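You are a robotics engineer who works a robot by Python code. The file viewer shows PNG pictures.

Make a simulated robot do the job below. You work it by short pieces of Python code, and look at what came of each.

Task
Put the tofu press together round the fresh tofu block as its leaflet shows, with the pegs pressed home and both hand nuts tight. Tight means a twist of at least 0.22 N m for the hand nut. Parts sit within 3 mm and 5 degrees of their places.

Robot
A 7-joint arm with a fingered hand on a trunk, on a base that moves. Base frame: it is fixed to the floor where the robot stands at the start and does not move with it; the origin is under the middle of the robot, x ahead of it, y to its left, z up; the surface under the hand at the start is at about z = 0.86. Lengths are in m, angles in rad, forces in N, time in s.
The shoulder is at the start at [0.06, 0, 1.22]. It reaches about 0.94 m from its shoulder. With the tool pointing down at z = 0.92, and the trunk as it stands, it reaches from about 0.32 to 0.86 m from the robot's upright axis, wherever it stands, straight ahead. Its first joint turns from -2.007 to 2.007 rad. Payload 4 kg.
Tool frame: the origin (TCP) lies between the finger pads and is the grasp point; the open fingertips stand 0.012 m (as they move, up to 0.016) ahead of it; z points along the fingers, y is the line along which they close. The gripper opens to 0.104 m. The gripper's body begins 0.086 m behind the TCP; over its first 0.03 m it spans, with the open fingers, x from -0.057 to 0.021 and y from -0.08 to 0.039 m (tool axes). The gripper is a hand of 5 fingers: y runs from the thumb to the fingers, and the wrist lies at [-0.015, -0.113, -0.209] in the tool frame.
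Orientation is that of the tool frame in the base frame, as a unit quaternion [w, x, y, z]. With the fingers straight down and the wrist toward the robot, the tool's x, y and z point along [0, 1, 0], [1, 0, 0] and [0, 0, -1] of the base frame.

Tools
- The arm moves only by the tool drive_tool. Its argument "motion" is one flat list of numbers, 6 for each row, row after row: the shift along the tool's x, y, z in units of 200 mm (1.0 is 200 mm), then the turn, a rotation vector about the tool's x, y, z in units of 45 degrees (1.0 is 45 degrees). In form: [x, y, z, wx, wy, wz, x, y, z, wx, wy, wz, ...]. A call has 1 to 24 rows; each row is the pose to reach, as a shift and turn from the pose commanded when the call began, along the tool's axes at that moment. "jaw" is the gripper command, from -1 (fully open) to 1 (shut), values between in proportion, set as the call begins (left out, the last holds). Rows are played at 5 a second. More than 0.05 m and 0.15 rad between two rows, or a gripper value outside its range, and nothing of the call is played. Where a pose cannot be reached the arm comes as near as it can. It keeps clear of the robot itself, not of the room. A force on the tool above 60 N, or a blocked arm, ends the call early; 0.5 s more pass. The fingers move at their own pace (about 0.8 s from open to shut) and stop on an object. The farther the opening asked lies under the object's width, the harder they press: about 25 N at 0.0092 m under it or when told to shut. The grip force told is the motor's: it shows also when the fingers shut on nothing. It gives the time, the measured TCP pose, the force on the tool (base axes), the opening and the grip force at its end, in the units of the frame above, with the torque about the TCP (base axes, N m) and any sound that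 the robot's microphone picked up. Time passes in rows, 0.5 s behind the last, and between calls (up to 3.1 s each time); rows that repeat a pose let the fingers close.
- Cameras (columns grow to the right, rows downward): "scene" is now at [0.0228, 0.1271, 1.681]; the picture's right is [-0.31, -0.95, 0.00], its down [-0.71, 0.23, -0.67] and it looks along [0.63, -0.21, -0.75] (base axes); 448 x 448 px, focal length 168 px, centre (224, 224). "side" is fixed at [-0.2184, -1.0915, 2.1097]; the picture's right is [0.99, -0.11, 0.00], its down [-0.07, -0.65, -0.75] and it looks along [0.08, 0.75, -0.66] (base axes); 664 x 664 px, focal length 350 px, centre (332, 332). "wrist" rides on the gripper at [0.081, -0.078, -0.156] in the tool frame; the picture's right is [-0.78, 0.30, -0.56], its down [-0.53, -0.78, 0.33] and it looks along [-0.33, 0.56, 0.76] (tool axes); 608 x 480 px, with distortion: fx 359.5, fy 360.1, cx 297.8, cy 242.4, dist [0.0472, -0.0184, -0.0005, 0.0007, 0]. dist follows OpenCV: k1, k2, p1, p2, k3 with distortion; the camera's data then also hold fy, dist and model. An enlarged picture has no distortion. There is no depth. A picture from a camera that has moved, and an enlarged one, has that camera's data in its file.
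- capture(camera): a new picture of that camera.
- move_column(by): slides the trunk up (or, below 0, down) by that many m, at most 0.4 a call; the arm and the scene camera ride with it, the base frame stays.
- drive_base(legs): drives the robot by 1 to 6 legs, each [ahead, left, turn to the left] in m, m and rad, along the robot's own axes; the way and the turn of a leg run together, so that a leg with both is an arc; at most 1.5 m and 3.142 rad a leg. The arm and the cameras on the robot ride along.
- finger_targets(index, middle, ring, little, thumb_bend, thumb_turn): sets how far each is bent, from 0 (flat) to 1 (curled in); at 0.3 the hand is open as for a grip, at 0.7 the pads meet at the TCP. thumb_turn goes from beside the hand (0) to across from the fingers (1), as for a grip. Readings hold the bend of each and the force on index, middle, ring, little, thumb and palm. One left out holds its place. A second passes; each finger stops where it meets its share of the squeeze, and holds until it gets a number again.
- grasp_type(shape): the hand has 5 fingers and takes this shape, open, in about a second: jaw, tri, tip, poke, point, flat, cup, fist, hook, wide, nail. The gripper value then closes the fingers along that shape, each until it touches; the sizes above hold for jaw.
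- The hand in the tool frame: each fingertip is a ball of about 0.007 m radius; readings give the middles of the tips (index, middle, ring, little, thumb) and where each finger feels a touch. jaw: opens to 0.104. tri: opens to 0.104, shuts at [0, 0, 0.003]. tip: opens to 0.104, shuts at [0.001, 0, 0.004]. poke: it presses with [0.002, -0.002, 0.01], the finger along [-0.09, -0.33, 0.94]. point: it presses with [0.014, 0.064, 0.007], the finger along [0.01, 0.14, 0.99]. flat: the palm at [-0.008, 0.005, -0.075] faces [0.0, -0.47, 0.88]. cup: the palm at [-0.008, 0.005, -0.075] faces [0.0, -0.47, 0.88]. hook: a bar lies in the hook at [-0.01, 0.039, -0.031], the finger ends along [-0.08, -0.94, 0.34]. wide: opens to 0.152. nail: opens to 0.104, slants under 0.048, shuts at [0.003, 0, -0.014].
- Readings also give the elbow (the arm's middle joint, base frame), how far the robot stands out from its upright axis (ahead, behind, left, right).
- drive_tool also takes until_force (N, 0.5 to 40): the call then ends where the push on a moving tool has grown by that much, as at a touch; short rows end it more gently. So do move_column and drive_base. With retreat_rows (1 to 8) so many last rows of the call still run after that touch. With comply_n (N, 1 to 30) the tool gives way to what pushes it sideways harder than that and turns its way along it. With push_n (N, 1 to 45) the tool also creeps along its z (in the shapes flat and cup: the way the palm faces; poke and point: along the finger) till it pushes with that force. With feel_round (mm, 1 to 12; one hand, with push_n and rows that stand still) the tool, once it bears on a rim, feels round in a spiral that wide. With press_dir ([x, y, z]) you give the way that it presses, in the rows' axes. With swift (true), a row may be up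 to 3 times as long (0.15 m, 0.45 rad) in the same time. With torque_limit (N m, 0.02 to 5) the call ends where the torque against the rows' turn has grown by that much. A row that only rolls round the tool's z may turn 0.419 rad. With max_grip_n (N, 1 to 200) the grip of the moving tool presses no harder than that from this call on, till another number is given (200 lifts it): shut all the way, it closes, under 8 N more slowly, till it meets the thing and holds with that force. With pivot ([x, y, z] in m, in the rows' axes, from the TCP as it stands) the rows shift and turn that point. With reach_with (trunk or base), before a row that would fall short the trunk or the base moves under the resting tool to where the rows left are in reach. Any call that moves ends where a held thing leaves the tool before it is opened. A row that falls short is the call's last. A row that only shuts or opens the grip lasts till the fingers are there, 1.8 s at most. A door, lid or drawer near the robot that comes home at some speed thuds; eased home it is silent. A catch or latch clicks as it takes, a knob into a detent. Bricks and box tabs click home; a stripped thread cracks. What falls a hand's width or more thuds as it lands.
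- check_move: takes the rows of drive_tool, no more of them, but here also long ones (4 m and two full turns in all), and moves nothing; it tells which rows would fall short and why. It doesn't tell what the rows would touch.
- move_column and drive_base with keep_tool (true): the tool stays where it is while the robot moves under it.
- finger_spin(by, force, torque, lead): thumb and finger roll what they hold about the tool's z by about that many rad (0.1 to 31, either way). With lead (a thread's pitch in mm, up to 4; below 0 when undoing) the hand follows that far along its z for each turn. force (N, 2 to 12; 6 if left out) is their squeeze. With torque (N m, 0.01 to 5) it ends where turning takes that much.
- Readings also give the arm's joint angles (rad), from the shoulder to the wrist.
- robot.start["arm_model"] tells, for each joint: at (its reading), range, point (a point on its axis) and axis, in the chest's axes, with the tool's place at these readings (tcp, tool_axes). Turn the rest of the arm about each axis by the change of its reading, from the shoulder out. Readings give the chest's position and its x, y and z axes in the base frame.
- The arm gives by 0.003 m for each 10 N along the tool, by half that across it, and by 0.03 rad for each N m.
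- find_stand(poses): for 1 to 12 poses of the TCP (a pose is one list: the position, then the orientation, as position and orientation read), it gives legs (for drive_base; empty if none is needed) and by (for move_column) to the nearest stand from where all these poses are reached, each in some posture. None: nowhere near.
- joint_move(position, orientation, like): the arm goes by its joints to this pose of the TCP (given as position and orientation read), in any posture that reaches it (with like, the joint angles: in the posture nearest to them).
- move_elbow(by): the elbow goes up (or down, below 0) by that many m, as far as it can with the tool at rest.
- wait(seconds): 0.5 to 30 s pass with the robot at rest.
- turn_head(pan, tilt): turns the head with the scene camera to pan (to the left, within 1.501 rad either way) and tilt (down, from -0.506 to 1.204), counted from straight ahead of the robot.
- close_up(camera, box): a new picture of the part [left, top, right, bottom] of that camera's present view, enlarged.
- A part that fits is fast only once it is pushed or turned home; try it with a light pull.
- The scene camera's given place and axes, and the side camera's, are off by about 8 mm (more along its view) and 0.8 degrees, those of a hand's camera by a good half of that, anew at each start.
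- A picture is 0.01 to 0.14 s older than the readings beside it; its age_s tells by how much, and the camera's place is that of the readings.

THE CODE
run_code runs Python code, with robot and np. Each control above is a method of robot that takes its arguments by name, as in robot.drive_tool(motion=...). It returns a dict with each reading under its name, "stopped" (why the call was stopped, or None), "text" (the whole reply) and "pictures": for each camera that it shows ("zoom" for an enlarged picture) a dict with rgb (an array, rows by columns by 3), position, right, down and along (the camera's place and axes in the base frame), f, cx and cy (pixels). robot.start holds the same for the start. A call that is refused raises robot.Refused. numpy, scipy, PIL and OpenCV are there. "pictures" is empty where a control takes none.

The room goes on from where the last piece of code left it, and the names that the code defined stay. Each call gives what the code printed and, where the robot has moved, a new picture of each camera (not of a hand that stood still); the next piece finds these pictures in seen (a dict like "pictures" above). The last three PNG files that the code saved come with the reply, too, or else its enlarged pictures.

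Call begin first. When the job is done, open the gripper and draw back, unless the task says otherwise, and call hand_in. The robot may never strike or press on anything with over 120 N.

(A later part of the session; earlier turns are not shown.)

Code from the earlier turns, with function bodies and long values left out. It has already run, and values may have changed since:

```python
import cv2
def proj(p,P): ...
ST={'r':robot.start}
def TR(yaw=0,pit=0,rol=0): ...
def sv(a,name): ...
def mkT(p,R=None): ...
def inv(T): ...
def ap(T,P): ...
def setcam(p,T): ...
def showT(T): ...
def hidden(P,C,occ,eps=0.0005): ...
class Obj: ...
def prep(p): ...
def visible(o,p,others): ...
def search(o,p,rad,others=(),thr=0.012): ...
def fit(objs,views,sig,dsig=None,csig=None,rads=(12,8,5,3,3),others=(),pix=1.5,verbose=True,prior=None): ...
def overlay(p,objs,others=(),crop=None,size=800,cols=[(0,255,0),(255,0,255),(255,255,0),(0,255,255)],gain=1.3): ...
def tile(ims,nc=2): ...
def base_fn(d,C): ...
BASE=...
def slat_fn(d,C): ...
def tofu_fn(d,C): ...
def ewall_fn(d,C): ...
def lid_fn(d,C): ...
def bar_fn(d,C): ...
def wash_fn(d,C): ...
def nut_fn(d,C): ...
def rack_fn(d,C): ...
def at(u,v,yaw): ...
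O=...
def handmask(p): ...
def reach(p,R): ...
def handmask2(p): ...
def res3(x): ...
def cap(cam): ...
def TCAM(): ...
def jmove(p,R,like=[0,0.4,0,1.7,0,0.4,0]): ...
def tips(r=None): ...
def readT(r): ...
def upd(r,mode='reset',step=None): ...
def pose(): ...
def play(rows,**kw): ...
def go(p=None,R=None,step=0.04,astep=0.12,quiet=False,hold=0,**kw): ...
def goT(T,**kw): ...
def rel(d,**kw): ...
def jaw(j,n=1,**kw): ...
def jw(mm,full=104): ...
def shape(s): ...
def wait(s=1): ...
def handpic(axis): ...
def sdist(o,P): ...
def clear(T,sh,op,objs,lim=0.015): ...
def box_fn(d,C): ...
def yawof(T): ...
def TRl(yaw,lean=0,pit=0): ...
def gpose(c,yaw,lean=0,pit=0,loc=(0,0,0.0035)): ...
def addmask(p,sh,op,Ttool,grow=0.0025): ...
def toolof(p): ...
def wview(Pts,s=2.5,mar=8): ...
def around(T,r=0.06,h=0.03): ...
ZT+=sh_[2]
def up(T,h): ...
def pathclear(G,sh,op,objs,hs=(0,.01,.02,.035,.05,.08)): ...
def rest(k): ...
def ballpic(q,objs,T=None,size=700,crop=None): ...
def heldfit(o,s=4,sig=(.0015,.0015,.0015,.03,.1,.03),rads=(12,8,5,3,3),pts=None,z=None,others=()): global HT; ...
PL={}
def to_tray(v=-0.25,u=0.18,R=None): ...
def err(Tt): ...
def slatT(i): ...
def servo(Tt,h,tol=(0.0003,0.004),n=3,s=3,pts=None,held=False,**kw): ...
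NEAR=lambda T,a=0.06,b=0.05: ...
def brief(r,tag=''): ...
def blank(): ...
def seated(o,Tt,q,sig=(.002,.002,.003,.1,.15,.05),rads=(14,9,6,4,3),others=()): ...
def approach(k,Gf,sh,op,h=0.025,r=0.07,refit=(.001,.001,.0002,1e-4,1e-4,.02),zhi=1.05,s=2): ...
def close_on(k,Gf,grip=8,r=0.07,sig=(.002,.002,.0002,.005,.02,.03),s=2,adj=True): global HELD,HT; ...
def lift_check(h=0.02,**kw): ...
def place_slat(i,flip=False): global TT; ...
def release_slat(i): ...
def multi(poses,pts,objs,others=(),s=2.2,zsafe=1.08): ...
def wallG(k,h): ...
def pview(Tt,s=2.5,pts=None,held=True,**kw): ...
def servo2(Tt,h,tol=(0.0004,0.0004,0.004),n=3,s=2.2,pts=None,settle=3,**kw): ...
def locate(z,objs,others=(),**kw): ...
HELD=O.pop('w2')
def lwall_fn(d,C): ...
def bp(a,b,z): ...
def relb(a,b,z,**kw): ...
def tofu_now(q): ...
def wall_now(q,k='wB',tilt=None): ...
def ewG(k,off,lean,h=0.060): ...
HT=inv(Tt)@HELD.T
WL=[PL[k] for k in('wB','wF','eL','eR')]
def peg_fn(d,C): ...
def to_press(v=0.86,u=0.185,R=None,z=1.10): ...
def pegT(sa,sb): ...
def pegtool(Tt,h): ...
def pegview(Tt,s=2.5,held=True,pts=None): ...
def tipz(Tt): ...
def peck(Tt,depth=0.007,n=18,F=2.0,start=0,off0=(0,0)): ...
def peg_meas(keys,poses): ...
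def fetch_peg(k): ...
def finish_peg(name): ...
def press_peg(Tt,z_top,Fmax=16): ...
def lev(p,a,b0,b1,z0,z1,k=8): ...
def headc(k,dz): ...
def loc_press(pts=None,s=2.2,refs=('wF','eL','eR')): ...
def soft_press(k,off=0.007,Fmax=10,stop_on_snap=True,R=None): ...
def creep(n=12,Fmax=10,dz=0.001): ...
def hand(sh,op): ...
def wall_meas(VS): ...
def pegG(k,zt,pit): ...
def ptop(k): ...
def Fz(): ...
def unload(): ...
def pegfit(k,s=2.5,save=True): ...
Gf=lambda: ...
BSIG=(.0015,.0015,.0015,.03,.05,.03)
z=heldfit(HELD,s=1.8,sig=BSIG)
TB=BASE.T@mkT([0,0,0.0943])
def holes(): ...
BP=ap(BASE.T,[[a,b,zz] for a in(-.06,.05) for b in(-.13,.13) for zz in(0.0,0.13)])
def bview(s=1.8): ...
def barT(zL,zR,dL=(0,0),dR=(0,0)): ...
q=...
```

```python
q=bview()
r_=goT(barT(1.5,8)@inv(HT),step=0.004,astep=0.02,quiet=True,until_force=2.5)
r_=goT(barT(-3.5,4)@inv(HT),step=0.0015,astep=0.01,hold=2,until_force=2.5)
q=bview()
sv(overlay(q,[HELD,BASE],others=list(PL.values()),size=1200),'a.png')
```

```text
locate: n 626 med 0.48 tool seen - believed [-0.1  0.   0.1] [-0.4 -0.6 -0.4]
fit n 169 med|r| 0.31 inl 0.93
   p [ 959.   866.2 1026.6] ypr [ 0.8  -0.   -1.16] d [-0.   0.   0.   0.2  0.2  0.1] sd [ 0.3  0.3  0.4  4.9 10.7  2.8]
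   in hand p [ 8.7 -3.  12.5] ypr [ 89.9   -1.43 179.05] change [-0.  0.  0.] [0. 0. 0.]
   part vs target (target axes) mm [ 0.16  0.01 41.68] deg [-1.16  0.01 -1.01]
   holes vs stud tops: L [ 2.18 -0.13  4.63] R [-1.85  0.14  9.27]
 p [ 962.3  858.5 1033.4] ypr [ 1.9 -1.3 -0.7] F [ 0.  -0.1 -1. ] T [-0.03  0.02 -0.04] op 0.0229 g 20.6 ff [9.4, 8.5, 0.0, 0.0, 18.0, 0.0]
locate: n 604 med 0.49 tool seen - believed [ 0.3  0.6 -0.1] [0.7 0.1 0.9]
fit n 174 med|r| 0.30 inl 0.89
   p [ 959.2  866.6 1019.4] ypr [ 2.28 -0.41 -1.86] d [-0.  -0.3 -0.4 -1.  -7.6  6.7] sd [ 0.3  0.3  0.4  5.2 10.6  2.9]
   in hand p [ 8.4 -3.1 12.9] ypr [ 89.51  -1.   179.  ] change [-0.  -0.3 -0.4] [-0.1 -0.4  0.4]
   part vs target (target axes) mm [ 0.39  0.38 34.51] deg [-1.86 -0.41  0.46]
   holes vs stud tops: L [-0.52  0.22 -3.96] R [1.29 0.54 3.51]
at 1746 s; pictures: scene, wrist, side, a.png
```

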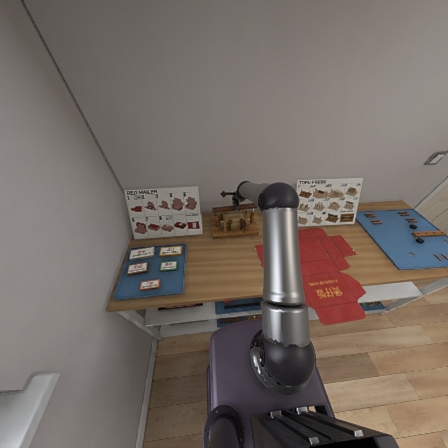

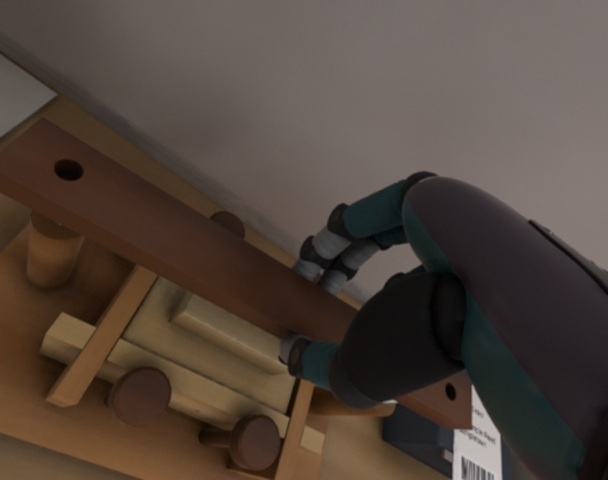

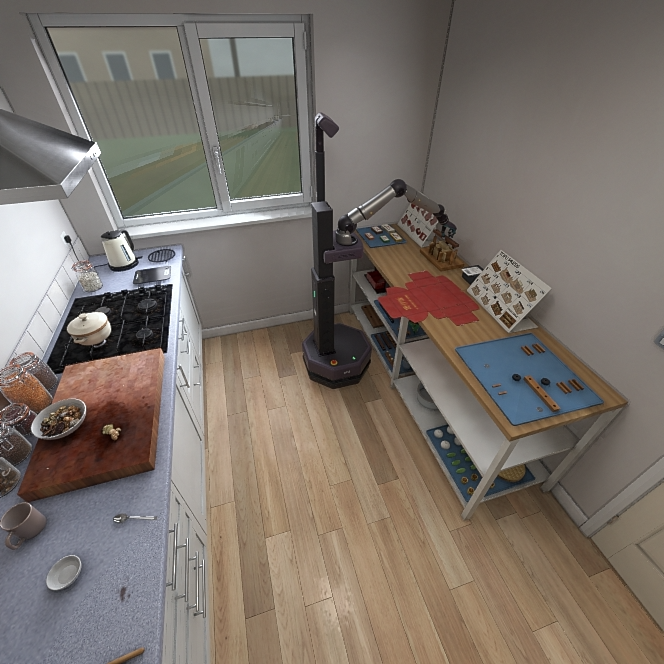

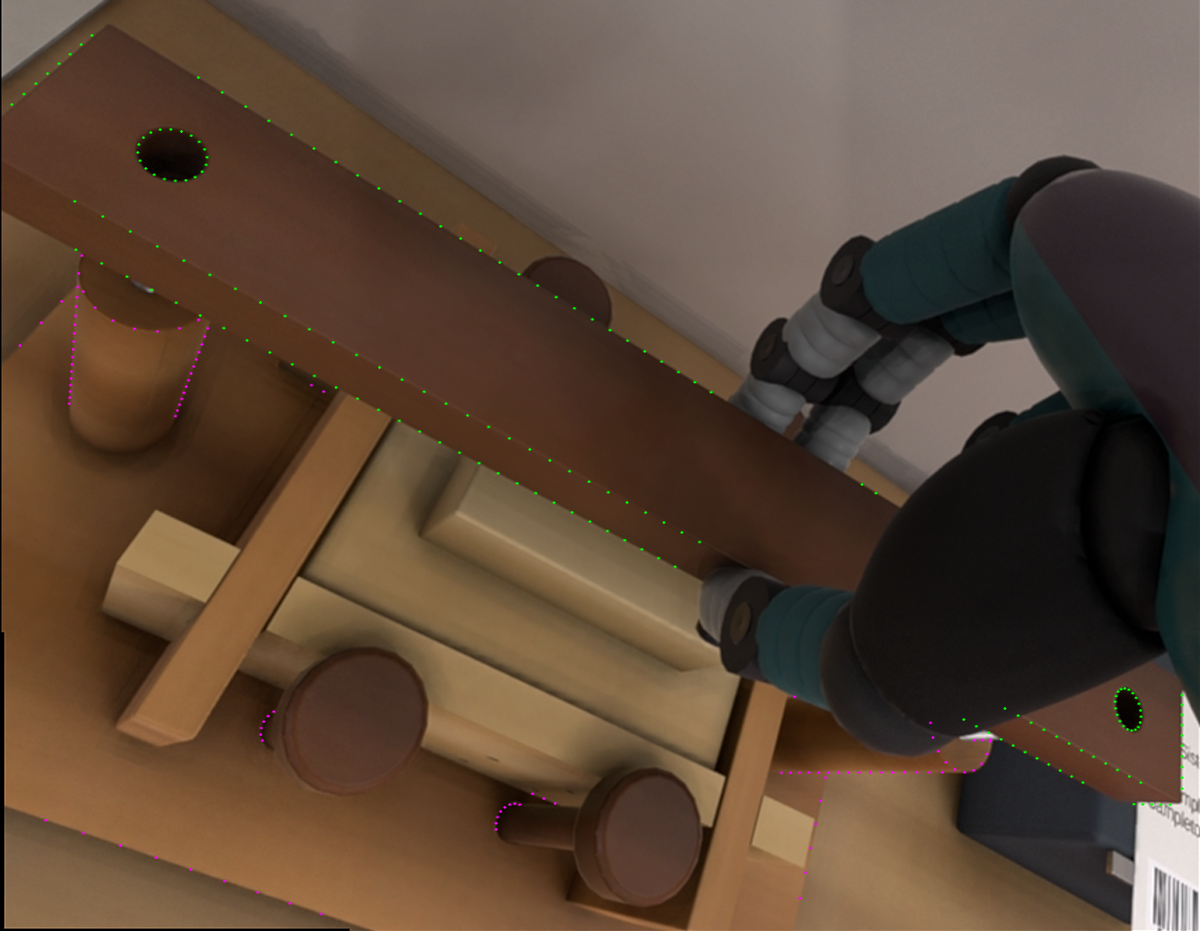

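```python
r_=goT(barT(-5,1.5)@inv(HT),step=0.004,astep=0.02,quiet=True,until_force=2.5)
r_=goT(barT(-8,-4)@inv(HT),step=0.0015,astep=0.01,hold=2,until_force=2.5)
q=bview()
sv(overlay(q,[HELD,BASE],others=list(PL.values()),size=1200),'a.png')
```

```text
p [ 962.3  857.9 1026.8] ypr [ 1.8 -0.7 -0.3] F [ 0.1 -0.5 -1.1] T [-0.01  0.   -0.01] op 0.0229 g 20.2 ff [9.4, 8.6, 0.1, 0.0, 17.9, 0.1]
locate: n 606 med 0.57 tool seen - believed [-0.6 -0.4  0.4] [-2.4  1.4  5.6]
fit n 173 med|r| 0.29 inl 0.93
   p [ 958.2  865.6 1013.9] ypr [ 2.19  0.07 -1.16] d [ 0.  -0.1 -0.1  0.1 -1.1  0.2] sd [ 0.3  0.3  0.4  5.2 10.6  2.8]
   in hand p [ 8.3 -3.  12.9] ypr [ 89.5   -0.94 179.01] change [ 0.  -0.1 -0.1] [ 0.  -0.1  0. ]
   part vs target (target axes) mm [-0.63 -0.62 28.95] deg [-1.16  0.07  0.39]
   holes vs stud tops: L [-1.41 -0.74 -8.12] R [ 0.14 -0.5  -3.45]
at 1748 s; pictures: scene, wrist, side, a.png
```

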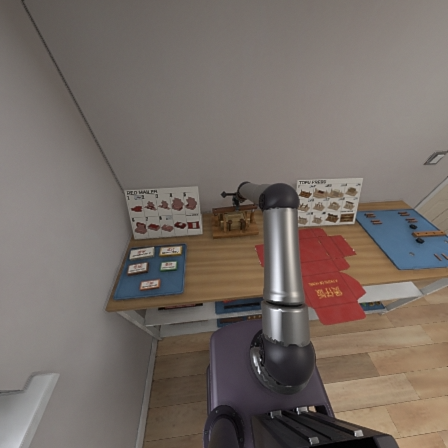

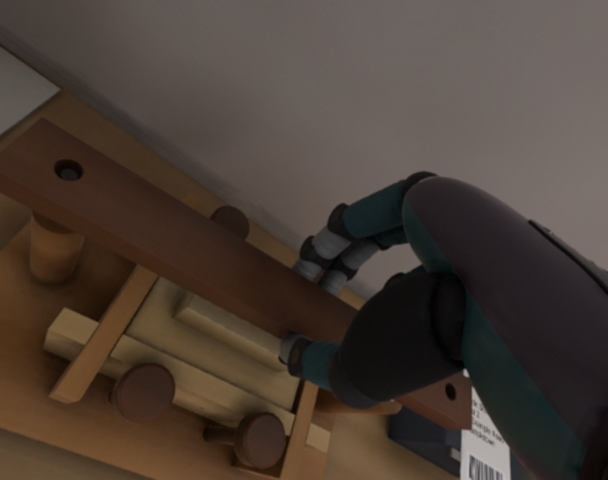

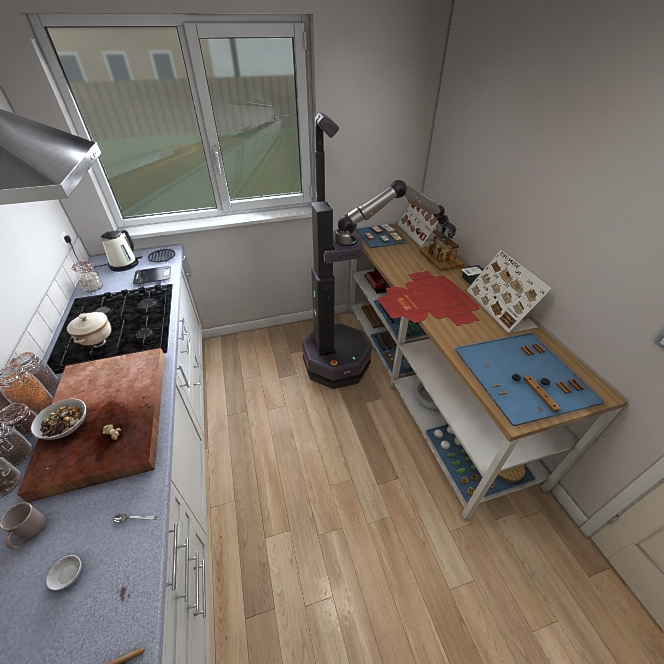

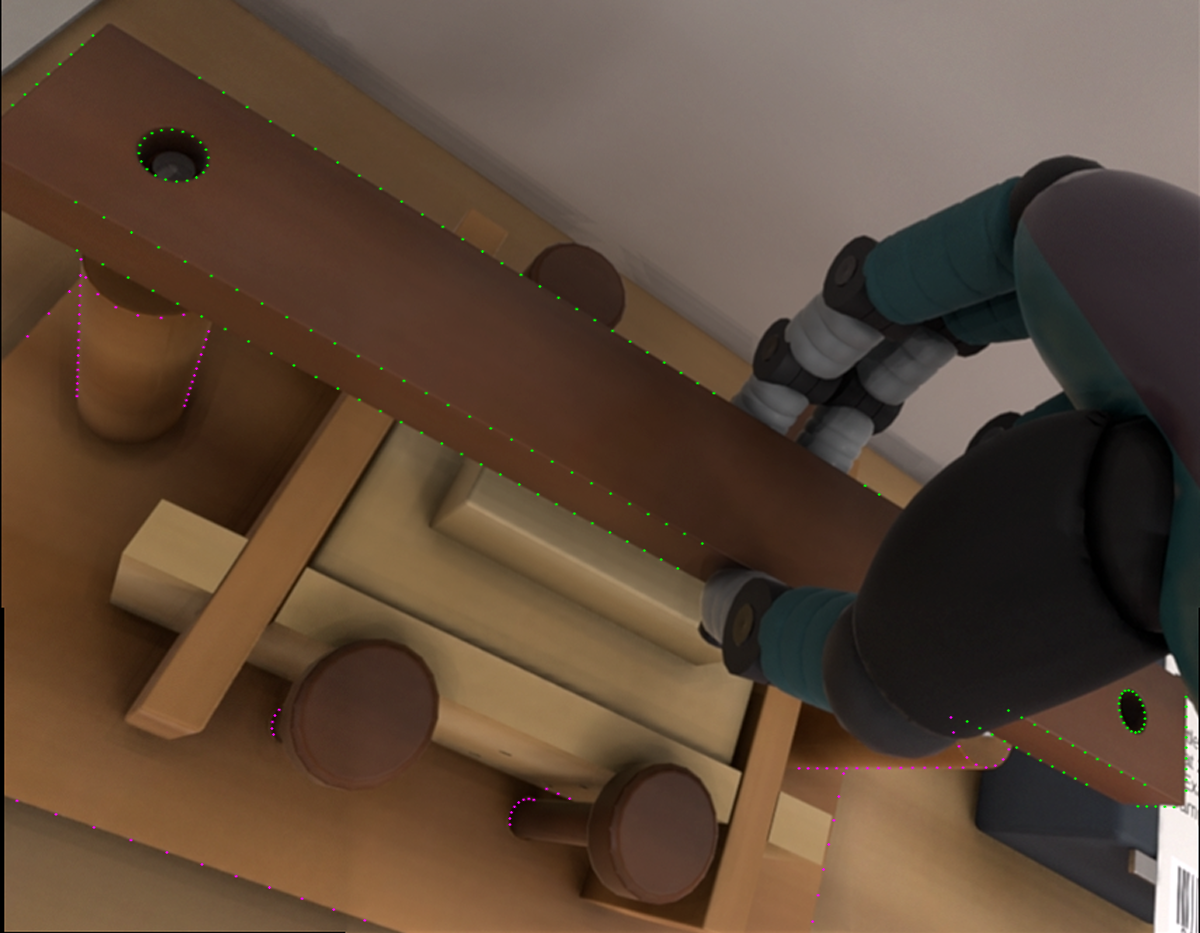

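```python
r_=goT(barT(-14,-14)@inv(HT),step=0.002,astep=0.01,hold=1,until_force=3)
if not r_['stopped']:
    r_=goT(barT(-31,-31)@inv(HT),step=0.002,astep=0.01,hold=1,until_force=3)
q=bview()
if not r_['stopped']:
    r_=goT(barT(-38,-38)@inv(HT),step=0.0007,astep=0.01,hold=1,until_force=2.5)
    q=bview()
sv(overlay(q,[HELD,BASE],others=list(PL.values()),size=1200),'a.png')
```

```text
p [ 961.4  857.1 1018.8] ypr [ 1.4 -0.7  0.8] F [-0.4 -0.  -1.9] T [0.01 0.01 0.01] op 0.0229 g 19.9 ff [9.5, 8.6, 0.0, 0.0, 18.0, 0.1]
 p [ 961.3  858.4 1001.2] ypr [ 1.4 -0.7  1. ] F [ 0.   0.1 -1.4] T [-0.01  0.01  0.  ] op 0.0229 g 19.7 ff [9.3, 8.6, 0.0, 0.0, 18.1, 0.0]
locate: n 646 med 0.57 tool seen - believed [-0.2  0.2 -0.2] [-1.2  1.4  0.1]
fit n 151 med|r| 0.22 inl 0.91
   p [958.7 866.4 988.3] ypr [ 1.89  0.08 -0.2 ] d [-0.  -0.1 -0.  -2.1 -0.8  1.3] sd [ 0.3  0.3  0.4  5.6 11.   2.9]
   in hand p [ 8.2 -3.  13. ] ypr [ 89.42  -0.89 178.89] change [-0.  -0.1 -0. ] [-0.1 -0.   0.1]
   part vs target (target axes) mm [-0.12  0.19  3.4 ] deg [-0.2   0.08  0.08]
   holes vs stud tops: L [ -0.29   0.09 -31.75] R [  0.05   0.28 -30.93]
 p [961.1 857.5 999.5] ypr [ 1.4 -0.7  1. ] F [ 0.6 -0.   1.5] T [0.02 0.03 0.02] op 0.023 g 19.8 ff [9.7, 8.7, 0.1, 0.1, 18.6, 0.0]
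    >> stopped in row 7: the force on the tool changed by as much as was asked
locate: n 646 med 0.55 tool seen - believed [-0.3  0.   0.3] [-0.2 -0.3 -0.1]
fit n 144 med|r| 0.19 inl 0.93
   p [958.6 865.6 987. ] ypr [1.8  0.57 0.23] d [-0.1  0.   0.3  8.   6.1 -1.1] sd [ 0.3  0.3  0.4  5.5 10.9  2.9]
   in hand p [ 8.2 -3.1 12.7] ypr [ 89.49  -1.24 179.34] change [-0.1  0.   0.3] [ 0.5  0.3 -0.1]
   part vs target (target axes) mm [-0.25 -0.63  2.1 ] deg [ 0.23  0.57 -0.01]
   holes vs stud tops: L [ -0.22  -0.73 -32.17] R [ -0.27  -0.53 -33.1 ]
at 1754 s; pictures: scene, wrist, side, a.png
```

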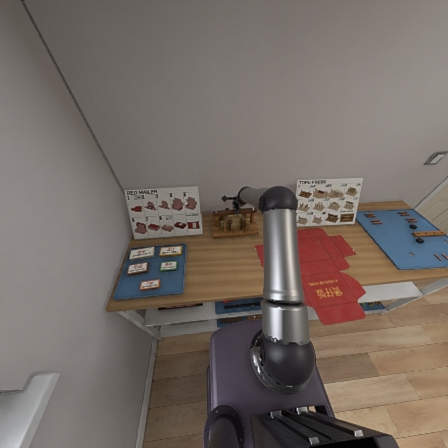

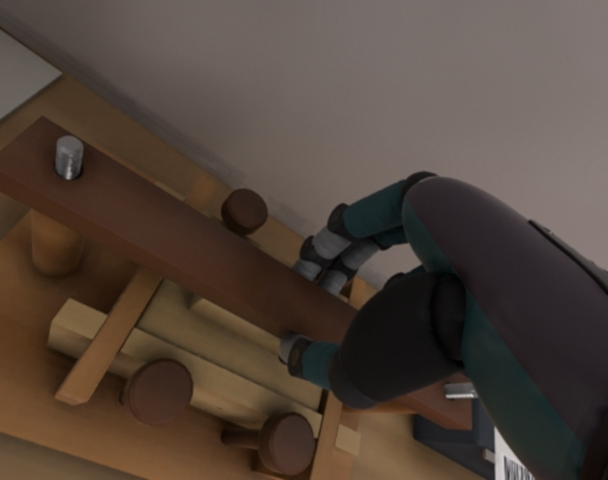

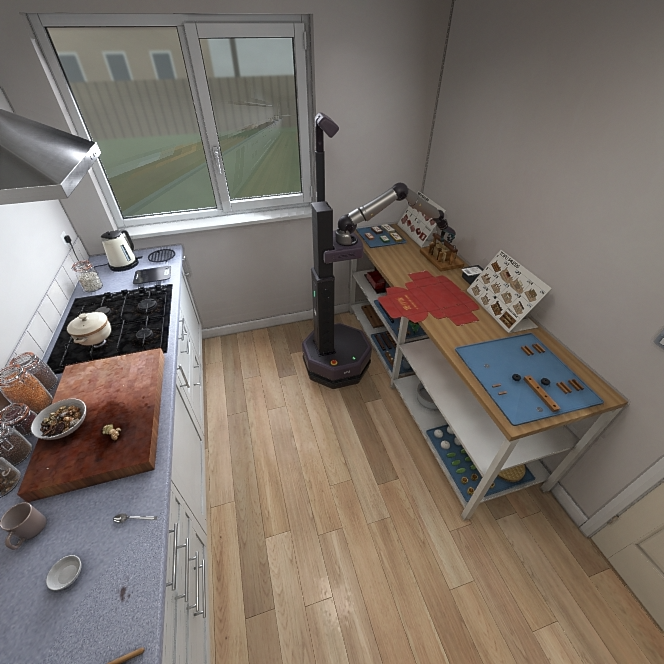

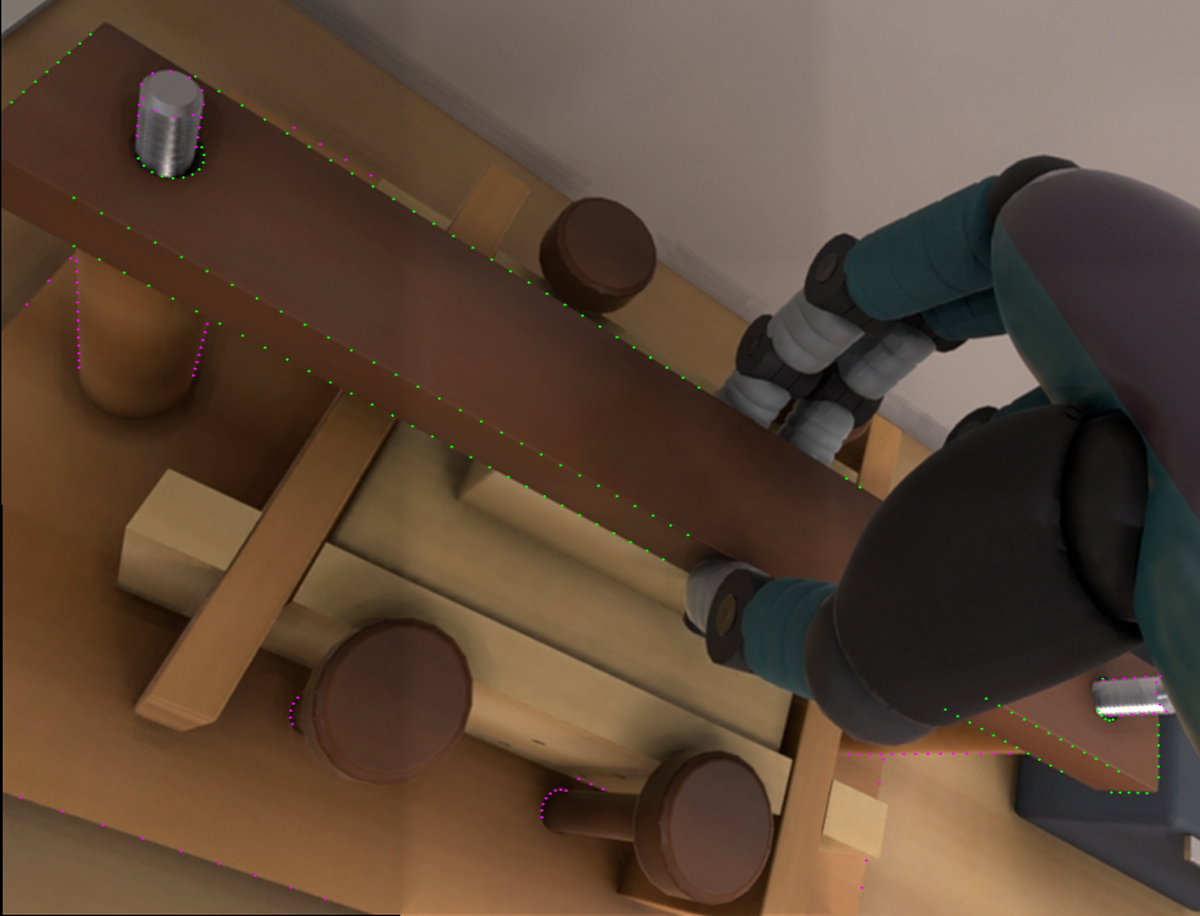

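```python
PL['bar']=HELD
r_=jaw(jw(34),n=3); brief(r_)
rel([0,0,0.06],step=0.006,until_force=3,quiet=True)
ALLP=ap(BASE.T,[[a,b,zz] for a in(-.07,.07) for b in(-.14,.14) for zz in(0.02,0.135)])
VS=multi([([0.88,0.77,1.10],TR(0,0)),([0.88,0.90,1.10],TR(-20,0)),([0.80,0.82,1.04],TR(-5,-15))],ALLP,[BASE]+WL,[o for k,o in PL.items() if k[0] not in 'we'])
fit(PL['bar'],VS,(.001,.001,.002,.02,.02,.02),rads=(8,6,4,3),others=[BASE]+list(PL.values())); print('bar',showT(inv(BASE.T)@PL['bar'].T))
fit(PL['lid'],VS,(.001,.001,.002,.02,.02,.02),rads=(8,6,4,3),others=[BASE]+list(PL.values())); print('lid',showT(inv(BASE.T)@PL['lid'].T))
sv(tile([overlay(v,[PL['bar'],PL['lid']],others=list(PL.values()),size=700) for v in VS],3),'a.png')
print(ST['r']['joint angles'],ST['r']['elbow'])
print(reach([0.79,0.785,0.99],TR(0,-55)))
```

```text
p [960.8 857.6 999.6] ypr [ 1.3 -0.6  1.2] F [0.1 0.  0.1] T [-0.01 -0.02 -0.04] op 0.0342 g 0.0 ff [0.0, 0.0, 0.0, 0.0, 0.1, 0.0]
locate: n 443 med 0.50 tool seen - believed [-0.7  0.3 -1. ] [ 1.  -0.4 -0.2]
locate: n 435 med 0.40 tool seen - believed [ 0.9 -0.2  0.8] [ 0.8 -2.9 -4.4]
locate: n 476 med 0.44 tool seen - believed [-0.5 -0.5 -0.1] [ 0.2  0.1 -0.5]
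fit n 545 med|r| 0.23 inl 0.95
   p [958.4 865.9 986.2] ypr [1.87 0.03 0.07] d [-0.2  0.3 -0.8 -2.7 -9.5  1.3] sd [0.2 0.1 0.2 2.5 6.  1.9]
bar p [-0.4 -0.3 95.6] ypr [0.06 0.03 0.07]
fit n 118 med|r| 0.34 inl 0.88
   p [958.  866.7 946.5] ypr [1.76 0.32 0.22] d [ 0.3  0.1 -0.1  0.4  2.9  0.3] sd [ 0.6  0.2  0.5  8.5 15.3  8.1]
lid p [-0.8  0.5 55.9] ypr [-0.05  0.32  0.22]
[-0.124, 0.62, -0.279, 1.962, -0.33, -0.354, 0.428] [0.2883, 0.9522, 1.5026]
True
at 1764 s; pictures: scene, wrist, side
```

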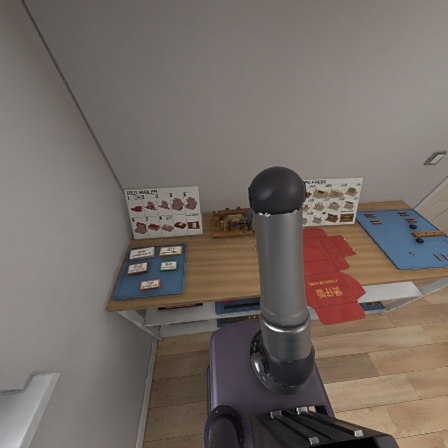

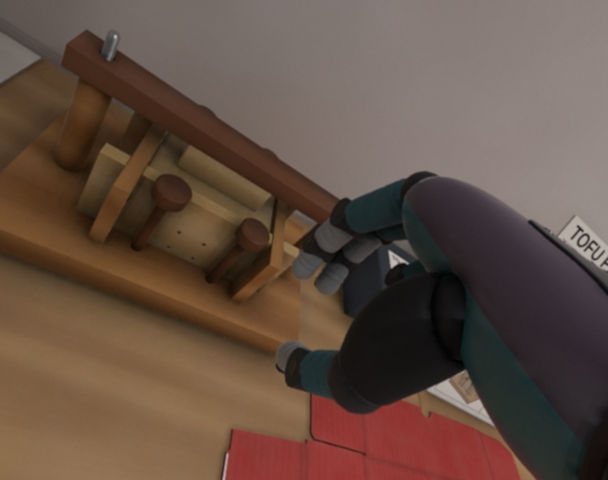

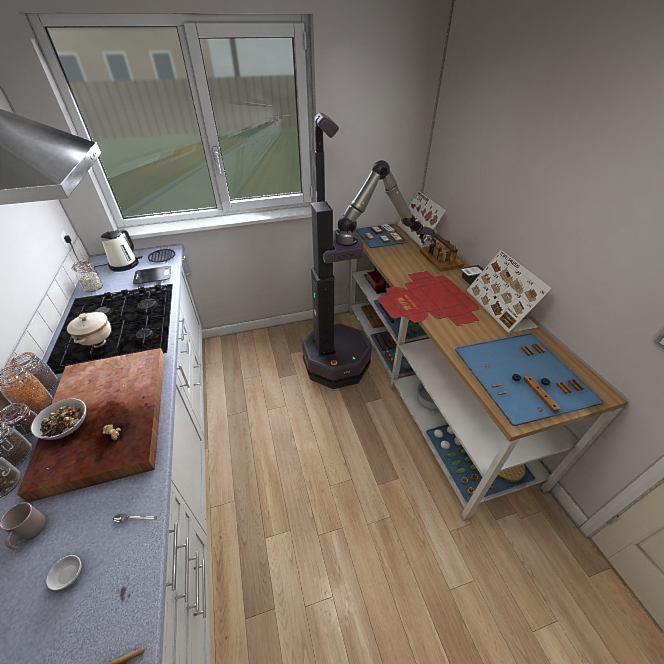

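```python
go([0.79,0.80,1.03],TR(0,-35),quiet=True); go([0.78,0.80,0.995],TR(0,-58),hold=1,until_force=3)
z=wview(ap(BASE.T,[[a,b,zz] for a in(-.06,0) for b in(-.14,.14) for zz in (0.05,0.135)]),3.5,5)
q,dd=locate(z,[BASE]+list(PL.values()))
sv(overlay(q,[PL['lid']],crop=ap(BASE.T,[[a,b,zz] for a in(-.06,0) for b in(-.14,.14) for zz in (0.05,0.135)]),others=list(PL.values()),size=1400),'b.png'); print((inv(BASE.T)@np.r_[q['position'],1])[:3],ST['r']['joint angles'],ST['r']['elbow'])
```

```text
p [780.5 799.5 996. ] ypr [  0.5 -57.8  -0.3] F [ 0.6 -0.6  0.9] T [ 0.01 -0.    0.  ] op 0.0342 g 0.1 ff [0.0, 0.1, 0.0, 0.0, 0.0, 0.0]
locate: n 927 med 0.84 tool seen - believed [ 0.   0.3 -0.1] [-0.7  0.3  2.6]
[-0.3507  0.0293  0.1161] [-0.016, 1.18, -0.262, 2.035, -0.068, -1.737, 0.236] [0.4092, 0.9498, 1.3511]
at 1769 s; pictures: scene, wrist, side, b.png
```

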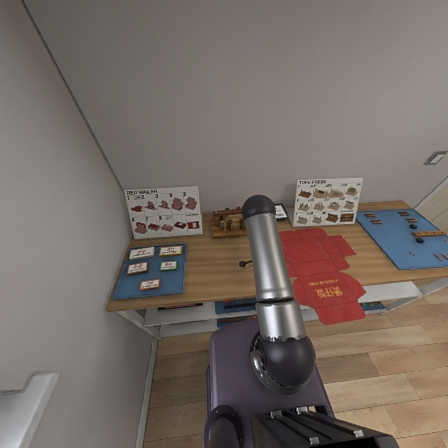

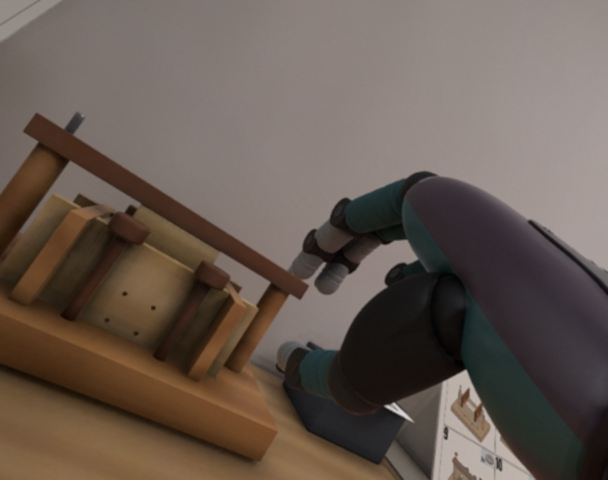

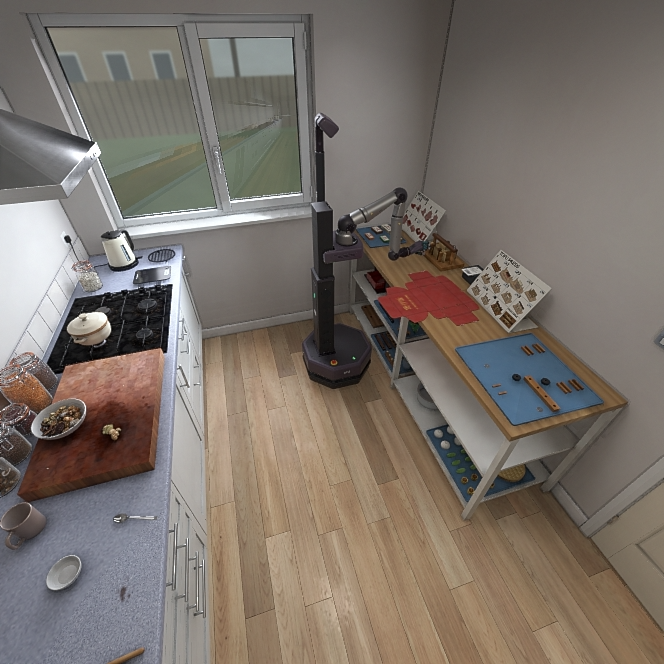

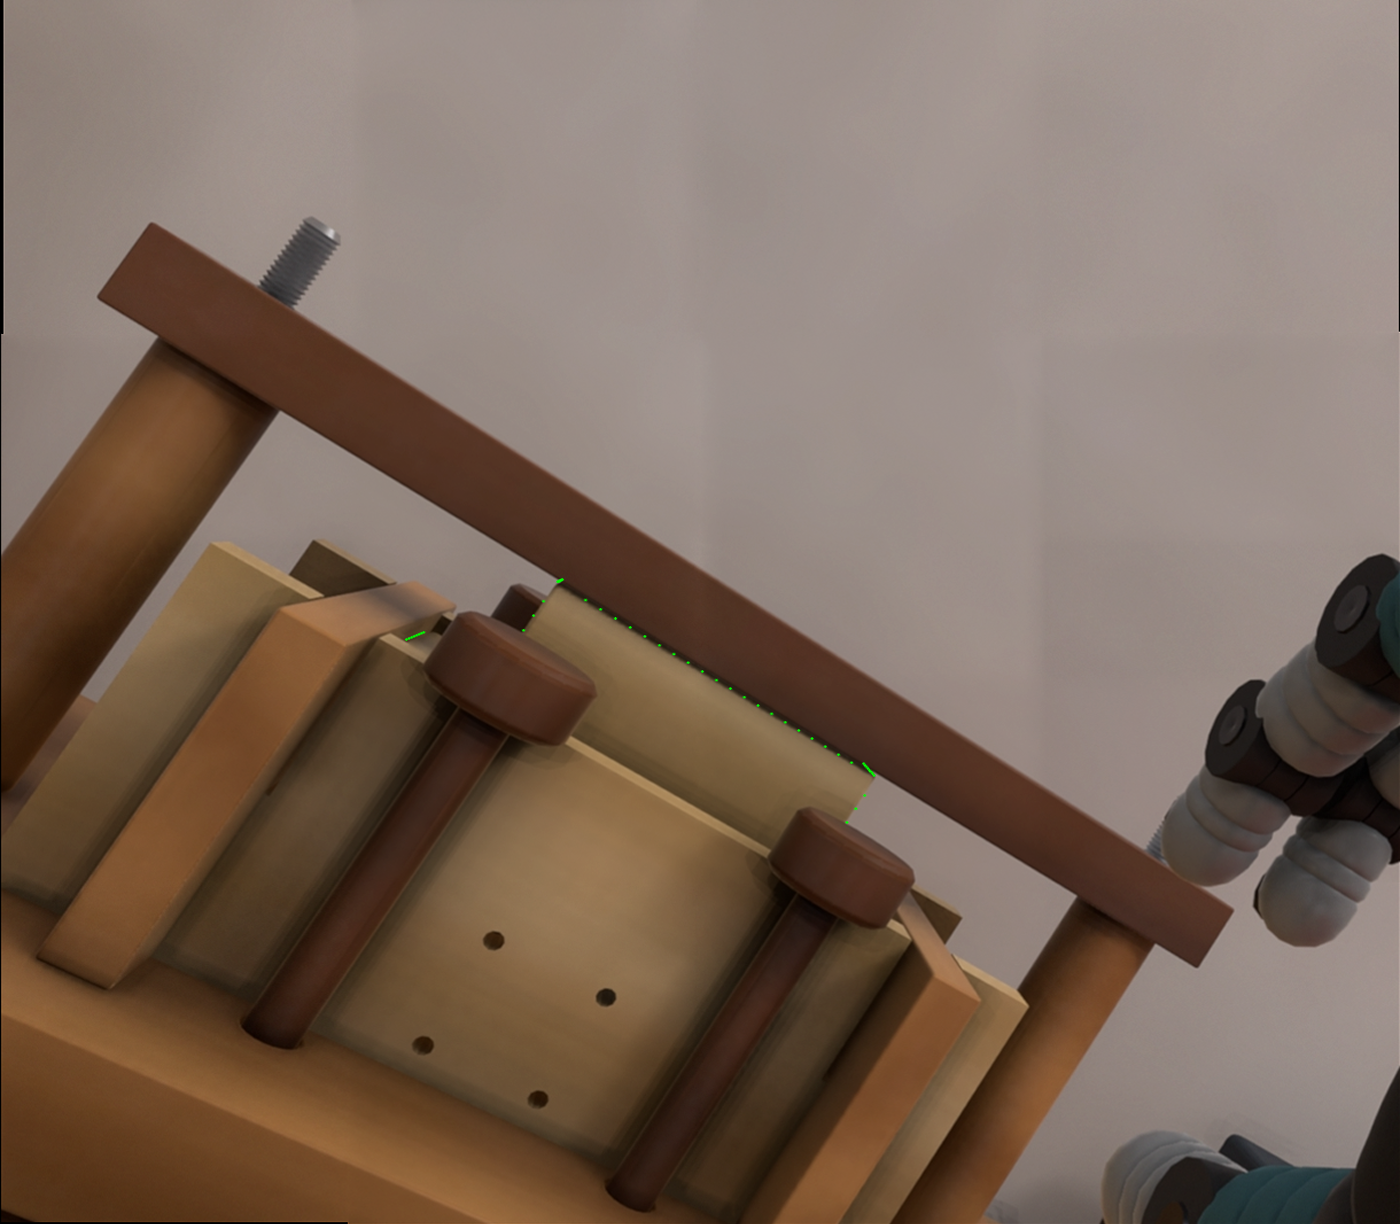

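```python
SP=ap(BASE.T,[[a,0.115+b,zz] for a in(-.008,.008) for b in(-.012,.012) for zz in (0.105,0.137)])
z=wview(SP,6,4); q2=setcam(z,np.array(q['T'])) if False else z
print(z['rgb'].shape)
# rectify onto the plane a=-0.003 of the base
bs=np.arange(0.127,0.103,-0.00004); zs=np.arange(0.136,0.108,-0.00004)
Bg,Zg=np.meshgrid(bs,zs); Pw=ap(BASE.T,np.c_[np.full(Bg.size,-0.002),Bg.ravel(),Zg.ravel()]); uv=proj(z,Pw).reshape(*Bg.shape,2).astype(np.float32)
im=cv2.remap(np.asarray(z['rgb']),uv[...,0]-0.5,uv[...,1]-0.5,cv2.INTER_CUBIC); im=(im*1.5).clip(0,255).astype(np.uint8); sv(im,'a.png')
g=im.astype(float).mean(2); 
for c0 in (230,260,300,340,380):
    pr=g[220:560,c0-8:c0+8].mean(1); pr=pr-np.convolve(pr,np.ones(41)/41,'same'); pr=pr[25:-25]; Fq=np.abs(np.fft.rfft(pr*np.hanning(len(pr)),8192)); f_=np.fft.rfftfreq(8192,0.04); m=(f_>0.3)&(f_<2); print(c0,1/f_[m][Fq[m].argmax()])
```

```text
(480, 608, 3)
230 1.2603076923076924
260 1.2506870229007634
300 1.255478927203065
340 1.2506870229007634
380 1.2459315589353612
at 1769 s; pictures: a.png
```

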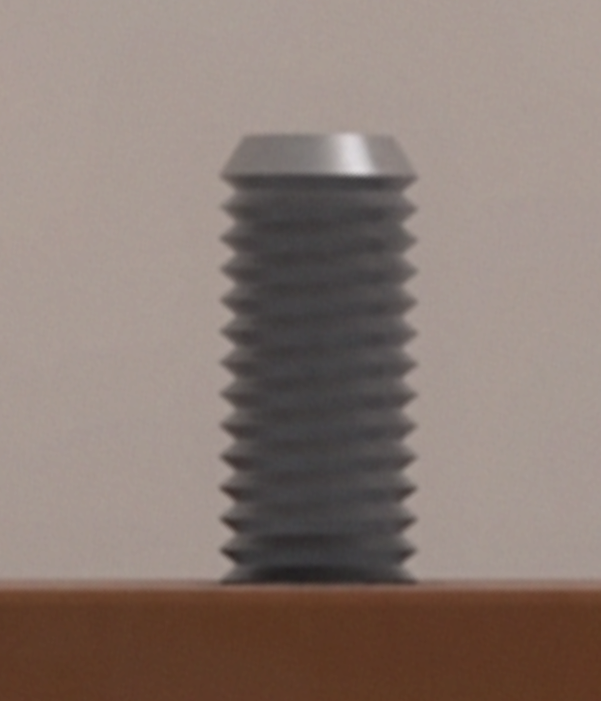

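```python
go([0.76,0.82,1.09],TR(0,-25),quiet=True)
to_tray(-0.15,0.12)
shape('nail'); r_=jaw(jw(34),n=4); brief(r_); print(r_['fingertips'],r_['bend'])
c=O['wA'].T[:3,3]
go([c[0],c[1],0.96],TR(0,0),hold=1,quiet=True)
go([c[0],c[1],0.895],TR(0,0),step=0.02,hold=1,until_force=3)
z=wview(around(O['wA'].T,0.05),4); sv(overlay(z,[O['wA']],crop=around(O['wA'].T,0.05),size=1000),'a.png')
```

```text
p [ 707.1  861.6 1119.7] ypr [ 0.1  0.  -0.3] F [1.3 0.2 0.1] T [-0.   -0.01 -0.01] op 0.0342 g 0.0 ff [0.1, 0.0, 0.0, 0.0, 0.1, 0.0]
   J [0.131, 0.237, 0.103, 2.046, -0.009, 0.215, -0.033]
robot (array([ 0.1194, -0.1487,  1.2179]), np.float64(0.055776061063863125))
robot (array([ 0.1194, -0.1487,  1.2179]), np.float64(0.055776061063863125))
 p [ 640.3 -146.3 1120. ] ypr [-0.   0.2 -0.1] F [ 0.  -0.  -0.1] T [ 0.01  0.02 -0.04] op 0.0345 g 0.1 ff [0.1, 0.0, 0.0, 0.0, 0.1, 0.0]
[[0.001, 0.0231, -0.0139], [-0.0098, -0.0043, -0.047], [-0.0249, -0.0082, -0.0553], [-0.0366, -0.0078, -0.062], [0.0004, -0.0252, -0.0155]] [0.69, 0.93, 0.95, 0.96, 0.49, 1.0]
 p [ 642.9 -126.6  897. ] ypr [-0.  -0.2  0.1] F [-0.2  0.   0.2] T [-0.06  0.03  0.01] op 0.0345 g 0.2 ff [0.0, 0.0, 0.0, 0.0, 0.0, 0.1]
at 1788 s; pictures: scene, wrist, side, a.png
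```

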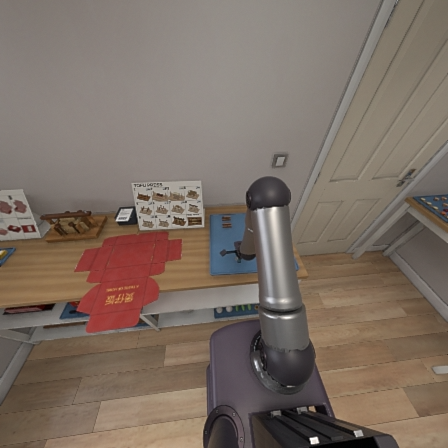

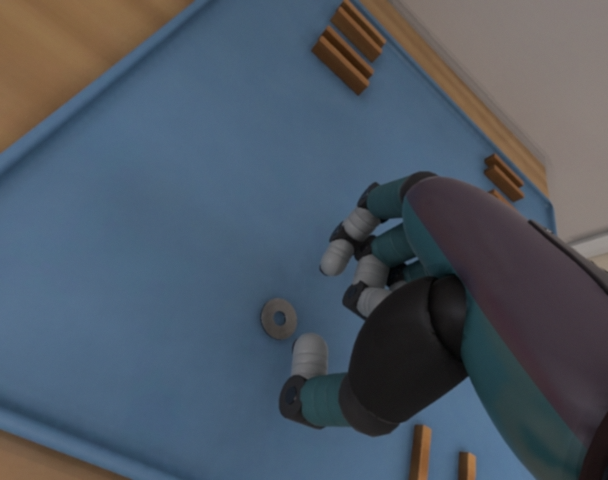

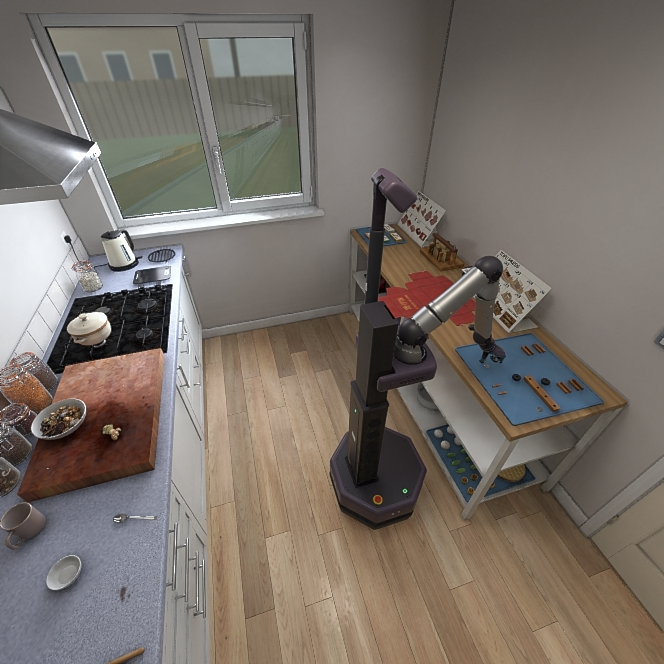

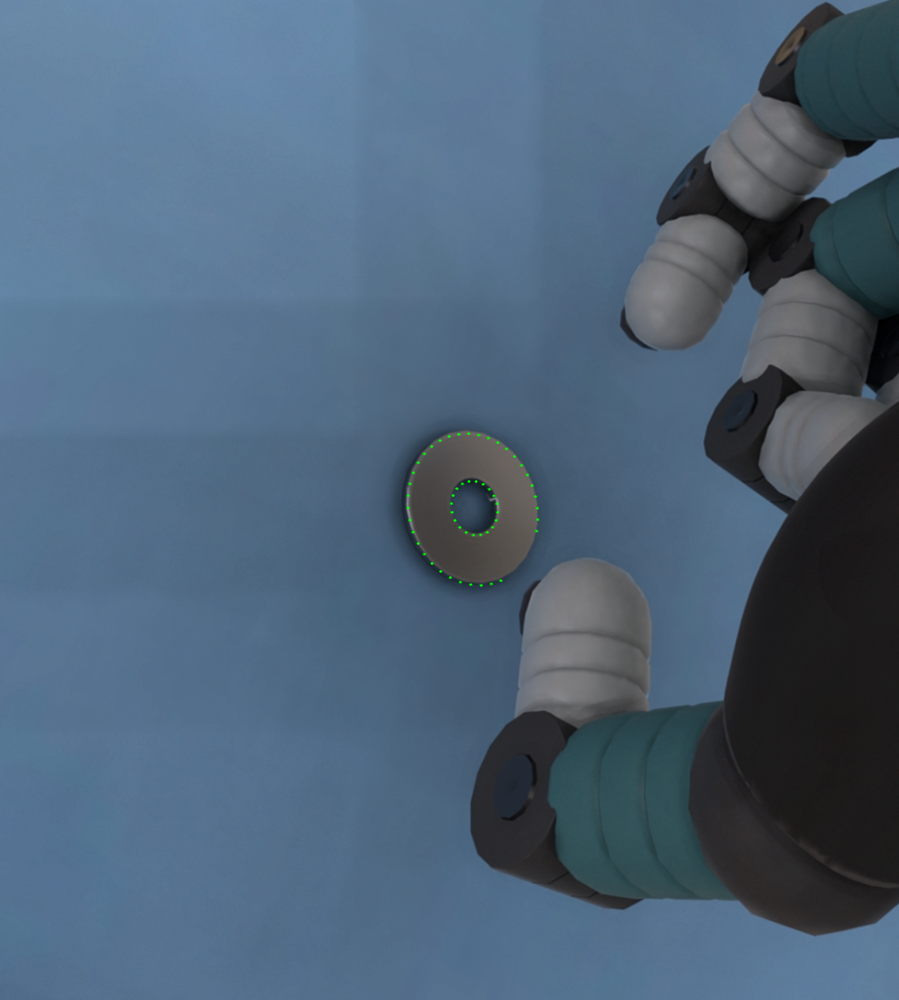

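```python
def wfit(k,s=4,sig=(.002,.002,.0001,1e-4,1e-4,1e-4),r=0.03):
    z=wview(around(O[k].T,r),s); fit(O[k],[z],sig,rads=(14,8,5,3,3),verbose=False); print(k,'in tool',(ap(inv(ST['E']),O[k].T[:3,3])*1000).round(2),'world',(O[k].T[:3,3]*1000).round(1)); return z
z=wfit('wA')
NL=np.array([0.0008,-0.002,-0.0055])
def nailG(k,h,yaw=0,pit=-1.5): return gpose(np.r_[O[k].T[:2,3],ZT+h],yaw,0,pit,loc=NL)
r_=goT(nailG('wA',0.012),step=0.006,hold=1,until_force=3); z=wfit('wA')
r_=goT(nailG('wA',0.004),step=0.003,hold=1,until_force=3); z=wfit('wA')
sv(overlay(z,[O['wA']],crop=around(O['wA'].T,0.03),size=800),'a.png')
r_=goT(nailG('wA',-0.004),step=0.0006,hold=1,until_force=2); z=wfit('wA'); print(r_.get('touch'),r_['fingertips'])
sv(overlay(z,[O['wA']],crop=around(O['wA'].T,0.03),size=800),'b.png')
```

```text
wA in tool [ 0.68 -0.21 30.45] world [ 642.1 -125.3  865.3]
 p [ 644.9 -126.5  872.3] ypr [ 0.1 -1.5 -0.2] F [ 0.3  0.6 -0.2] T [-0.   -0.01 -0.02] op 0.0345 g 0.1 ff [0.0, 0.0, 0.1, 0.0, 0.0, 0.2]
wA in tool [ 1.44 -2.13  6.9 ] world [ 642.5 -124.8  865.3]
 p [ 644.7 -125.   864.5] ypr [ 0.1 -1.5 -0.2] F [ 0.   0.2 -0.4] T [-0.03 -0.    0.02] op 0.0345 g 0.1 ff [0.0, 0.0, 0.1, 0.0, 0.1, 0.1]
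wA in tool [-0.17 -2.2  -1.06] world [ 642.4 -125.6  865.3]
 p [ 644.1 -127.1  860. ] ypr [ 0.1 -1.5 -0.2] F [-0.1  0.2  0.4] T [ 0.01 -0.04  0.01] op 0.0341 g 0.0 ff [0.0, 0.1, 0.0, 0.1, 0.1, 0.1]
    >> stopped in row 12: the force on the tool changed by as much as was asked
wA in tool [ 0.53 -1.   -5.38] world [ 643.  -126.5  865.3]
None [[0.001, 0.0231, -0.0139], [-0.0098, -0.0043, -0.047], [-0.0249, -0.0082, -0.0553], [-0.0366, -0.0078, -0.062], [0.0004, -0.0252, -0.0155]]
at 1794 s; pictures: scene, wrist, side, a.png, b.png
```

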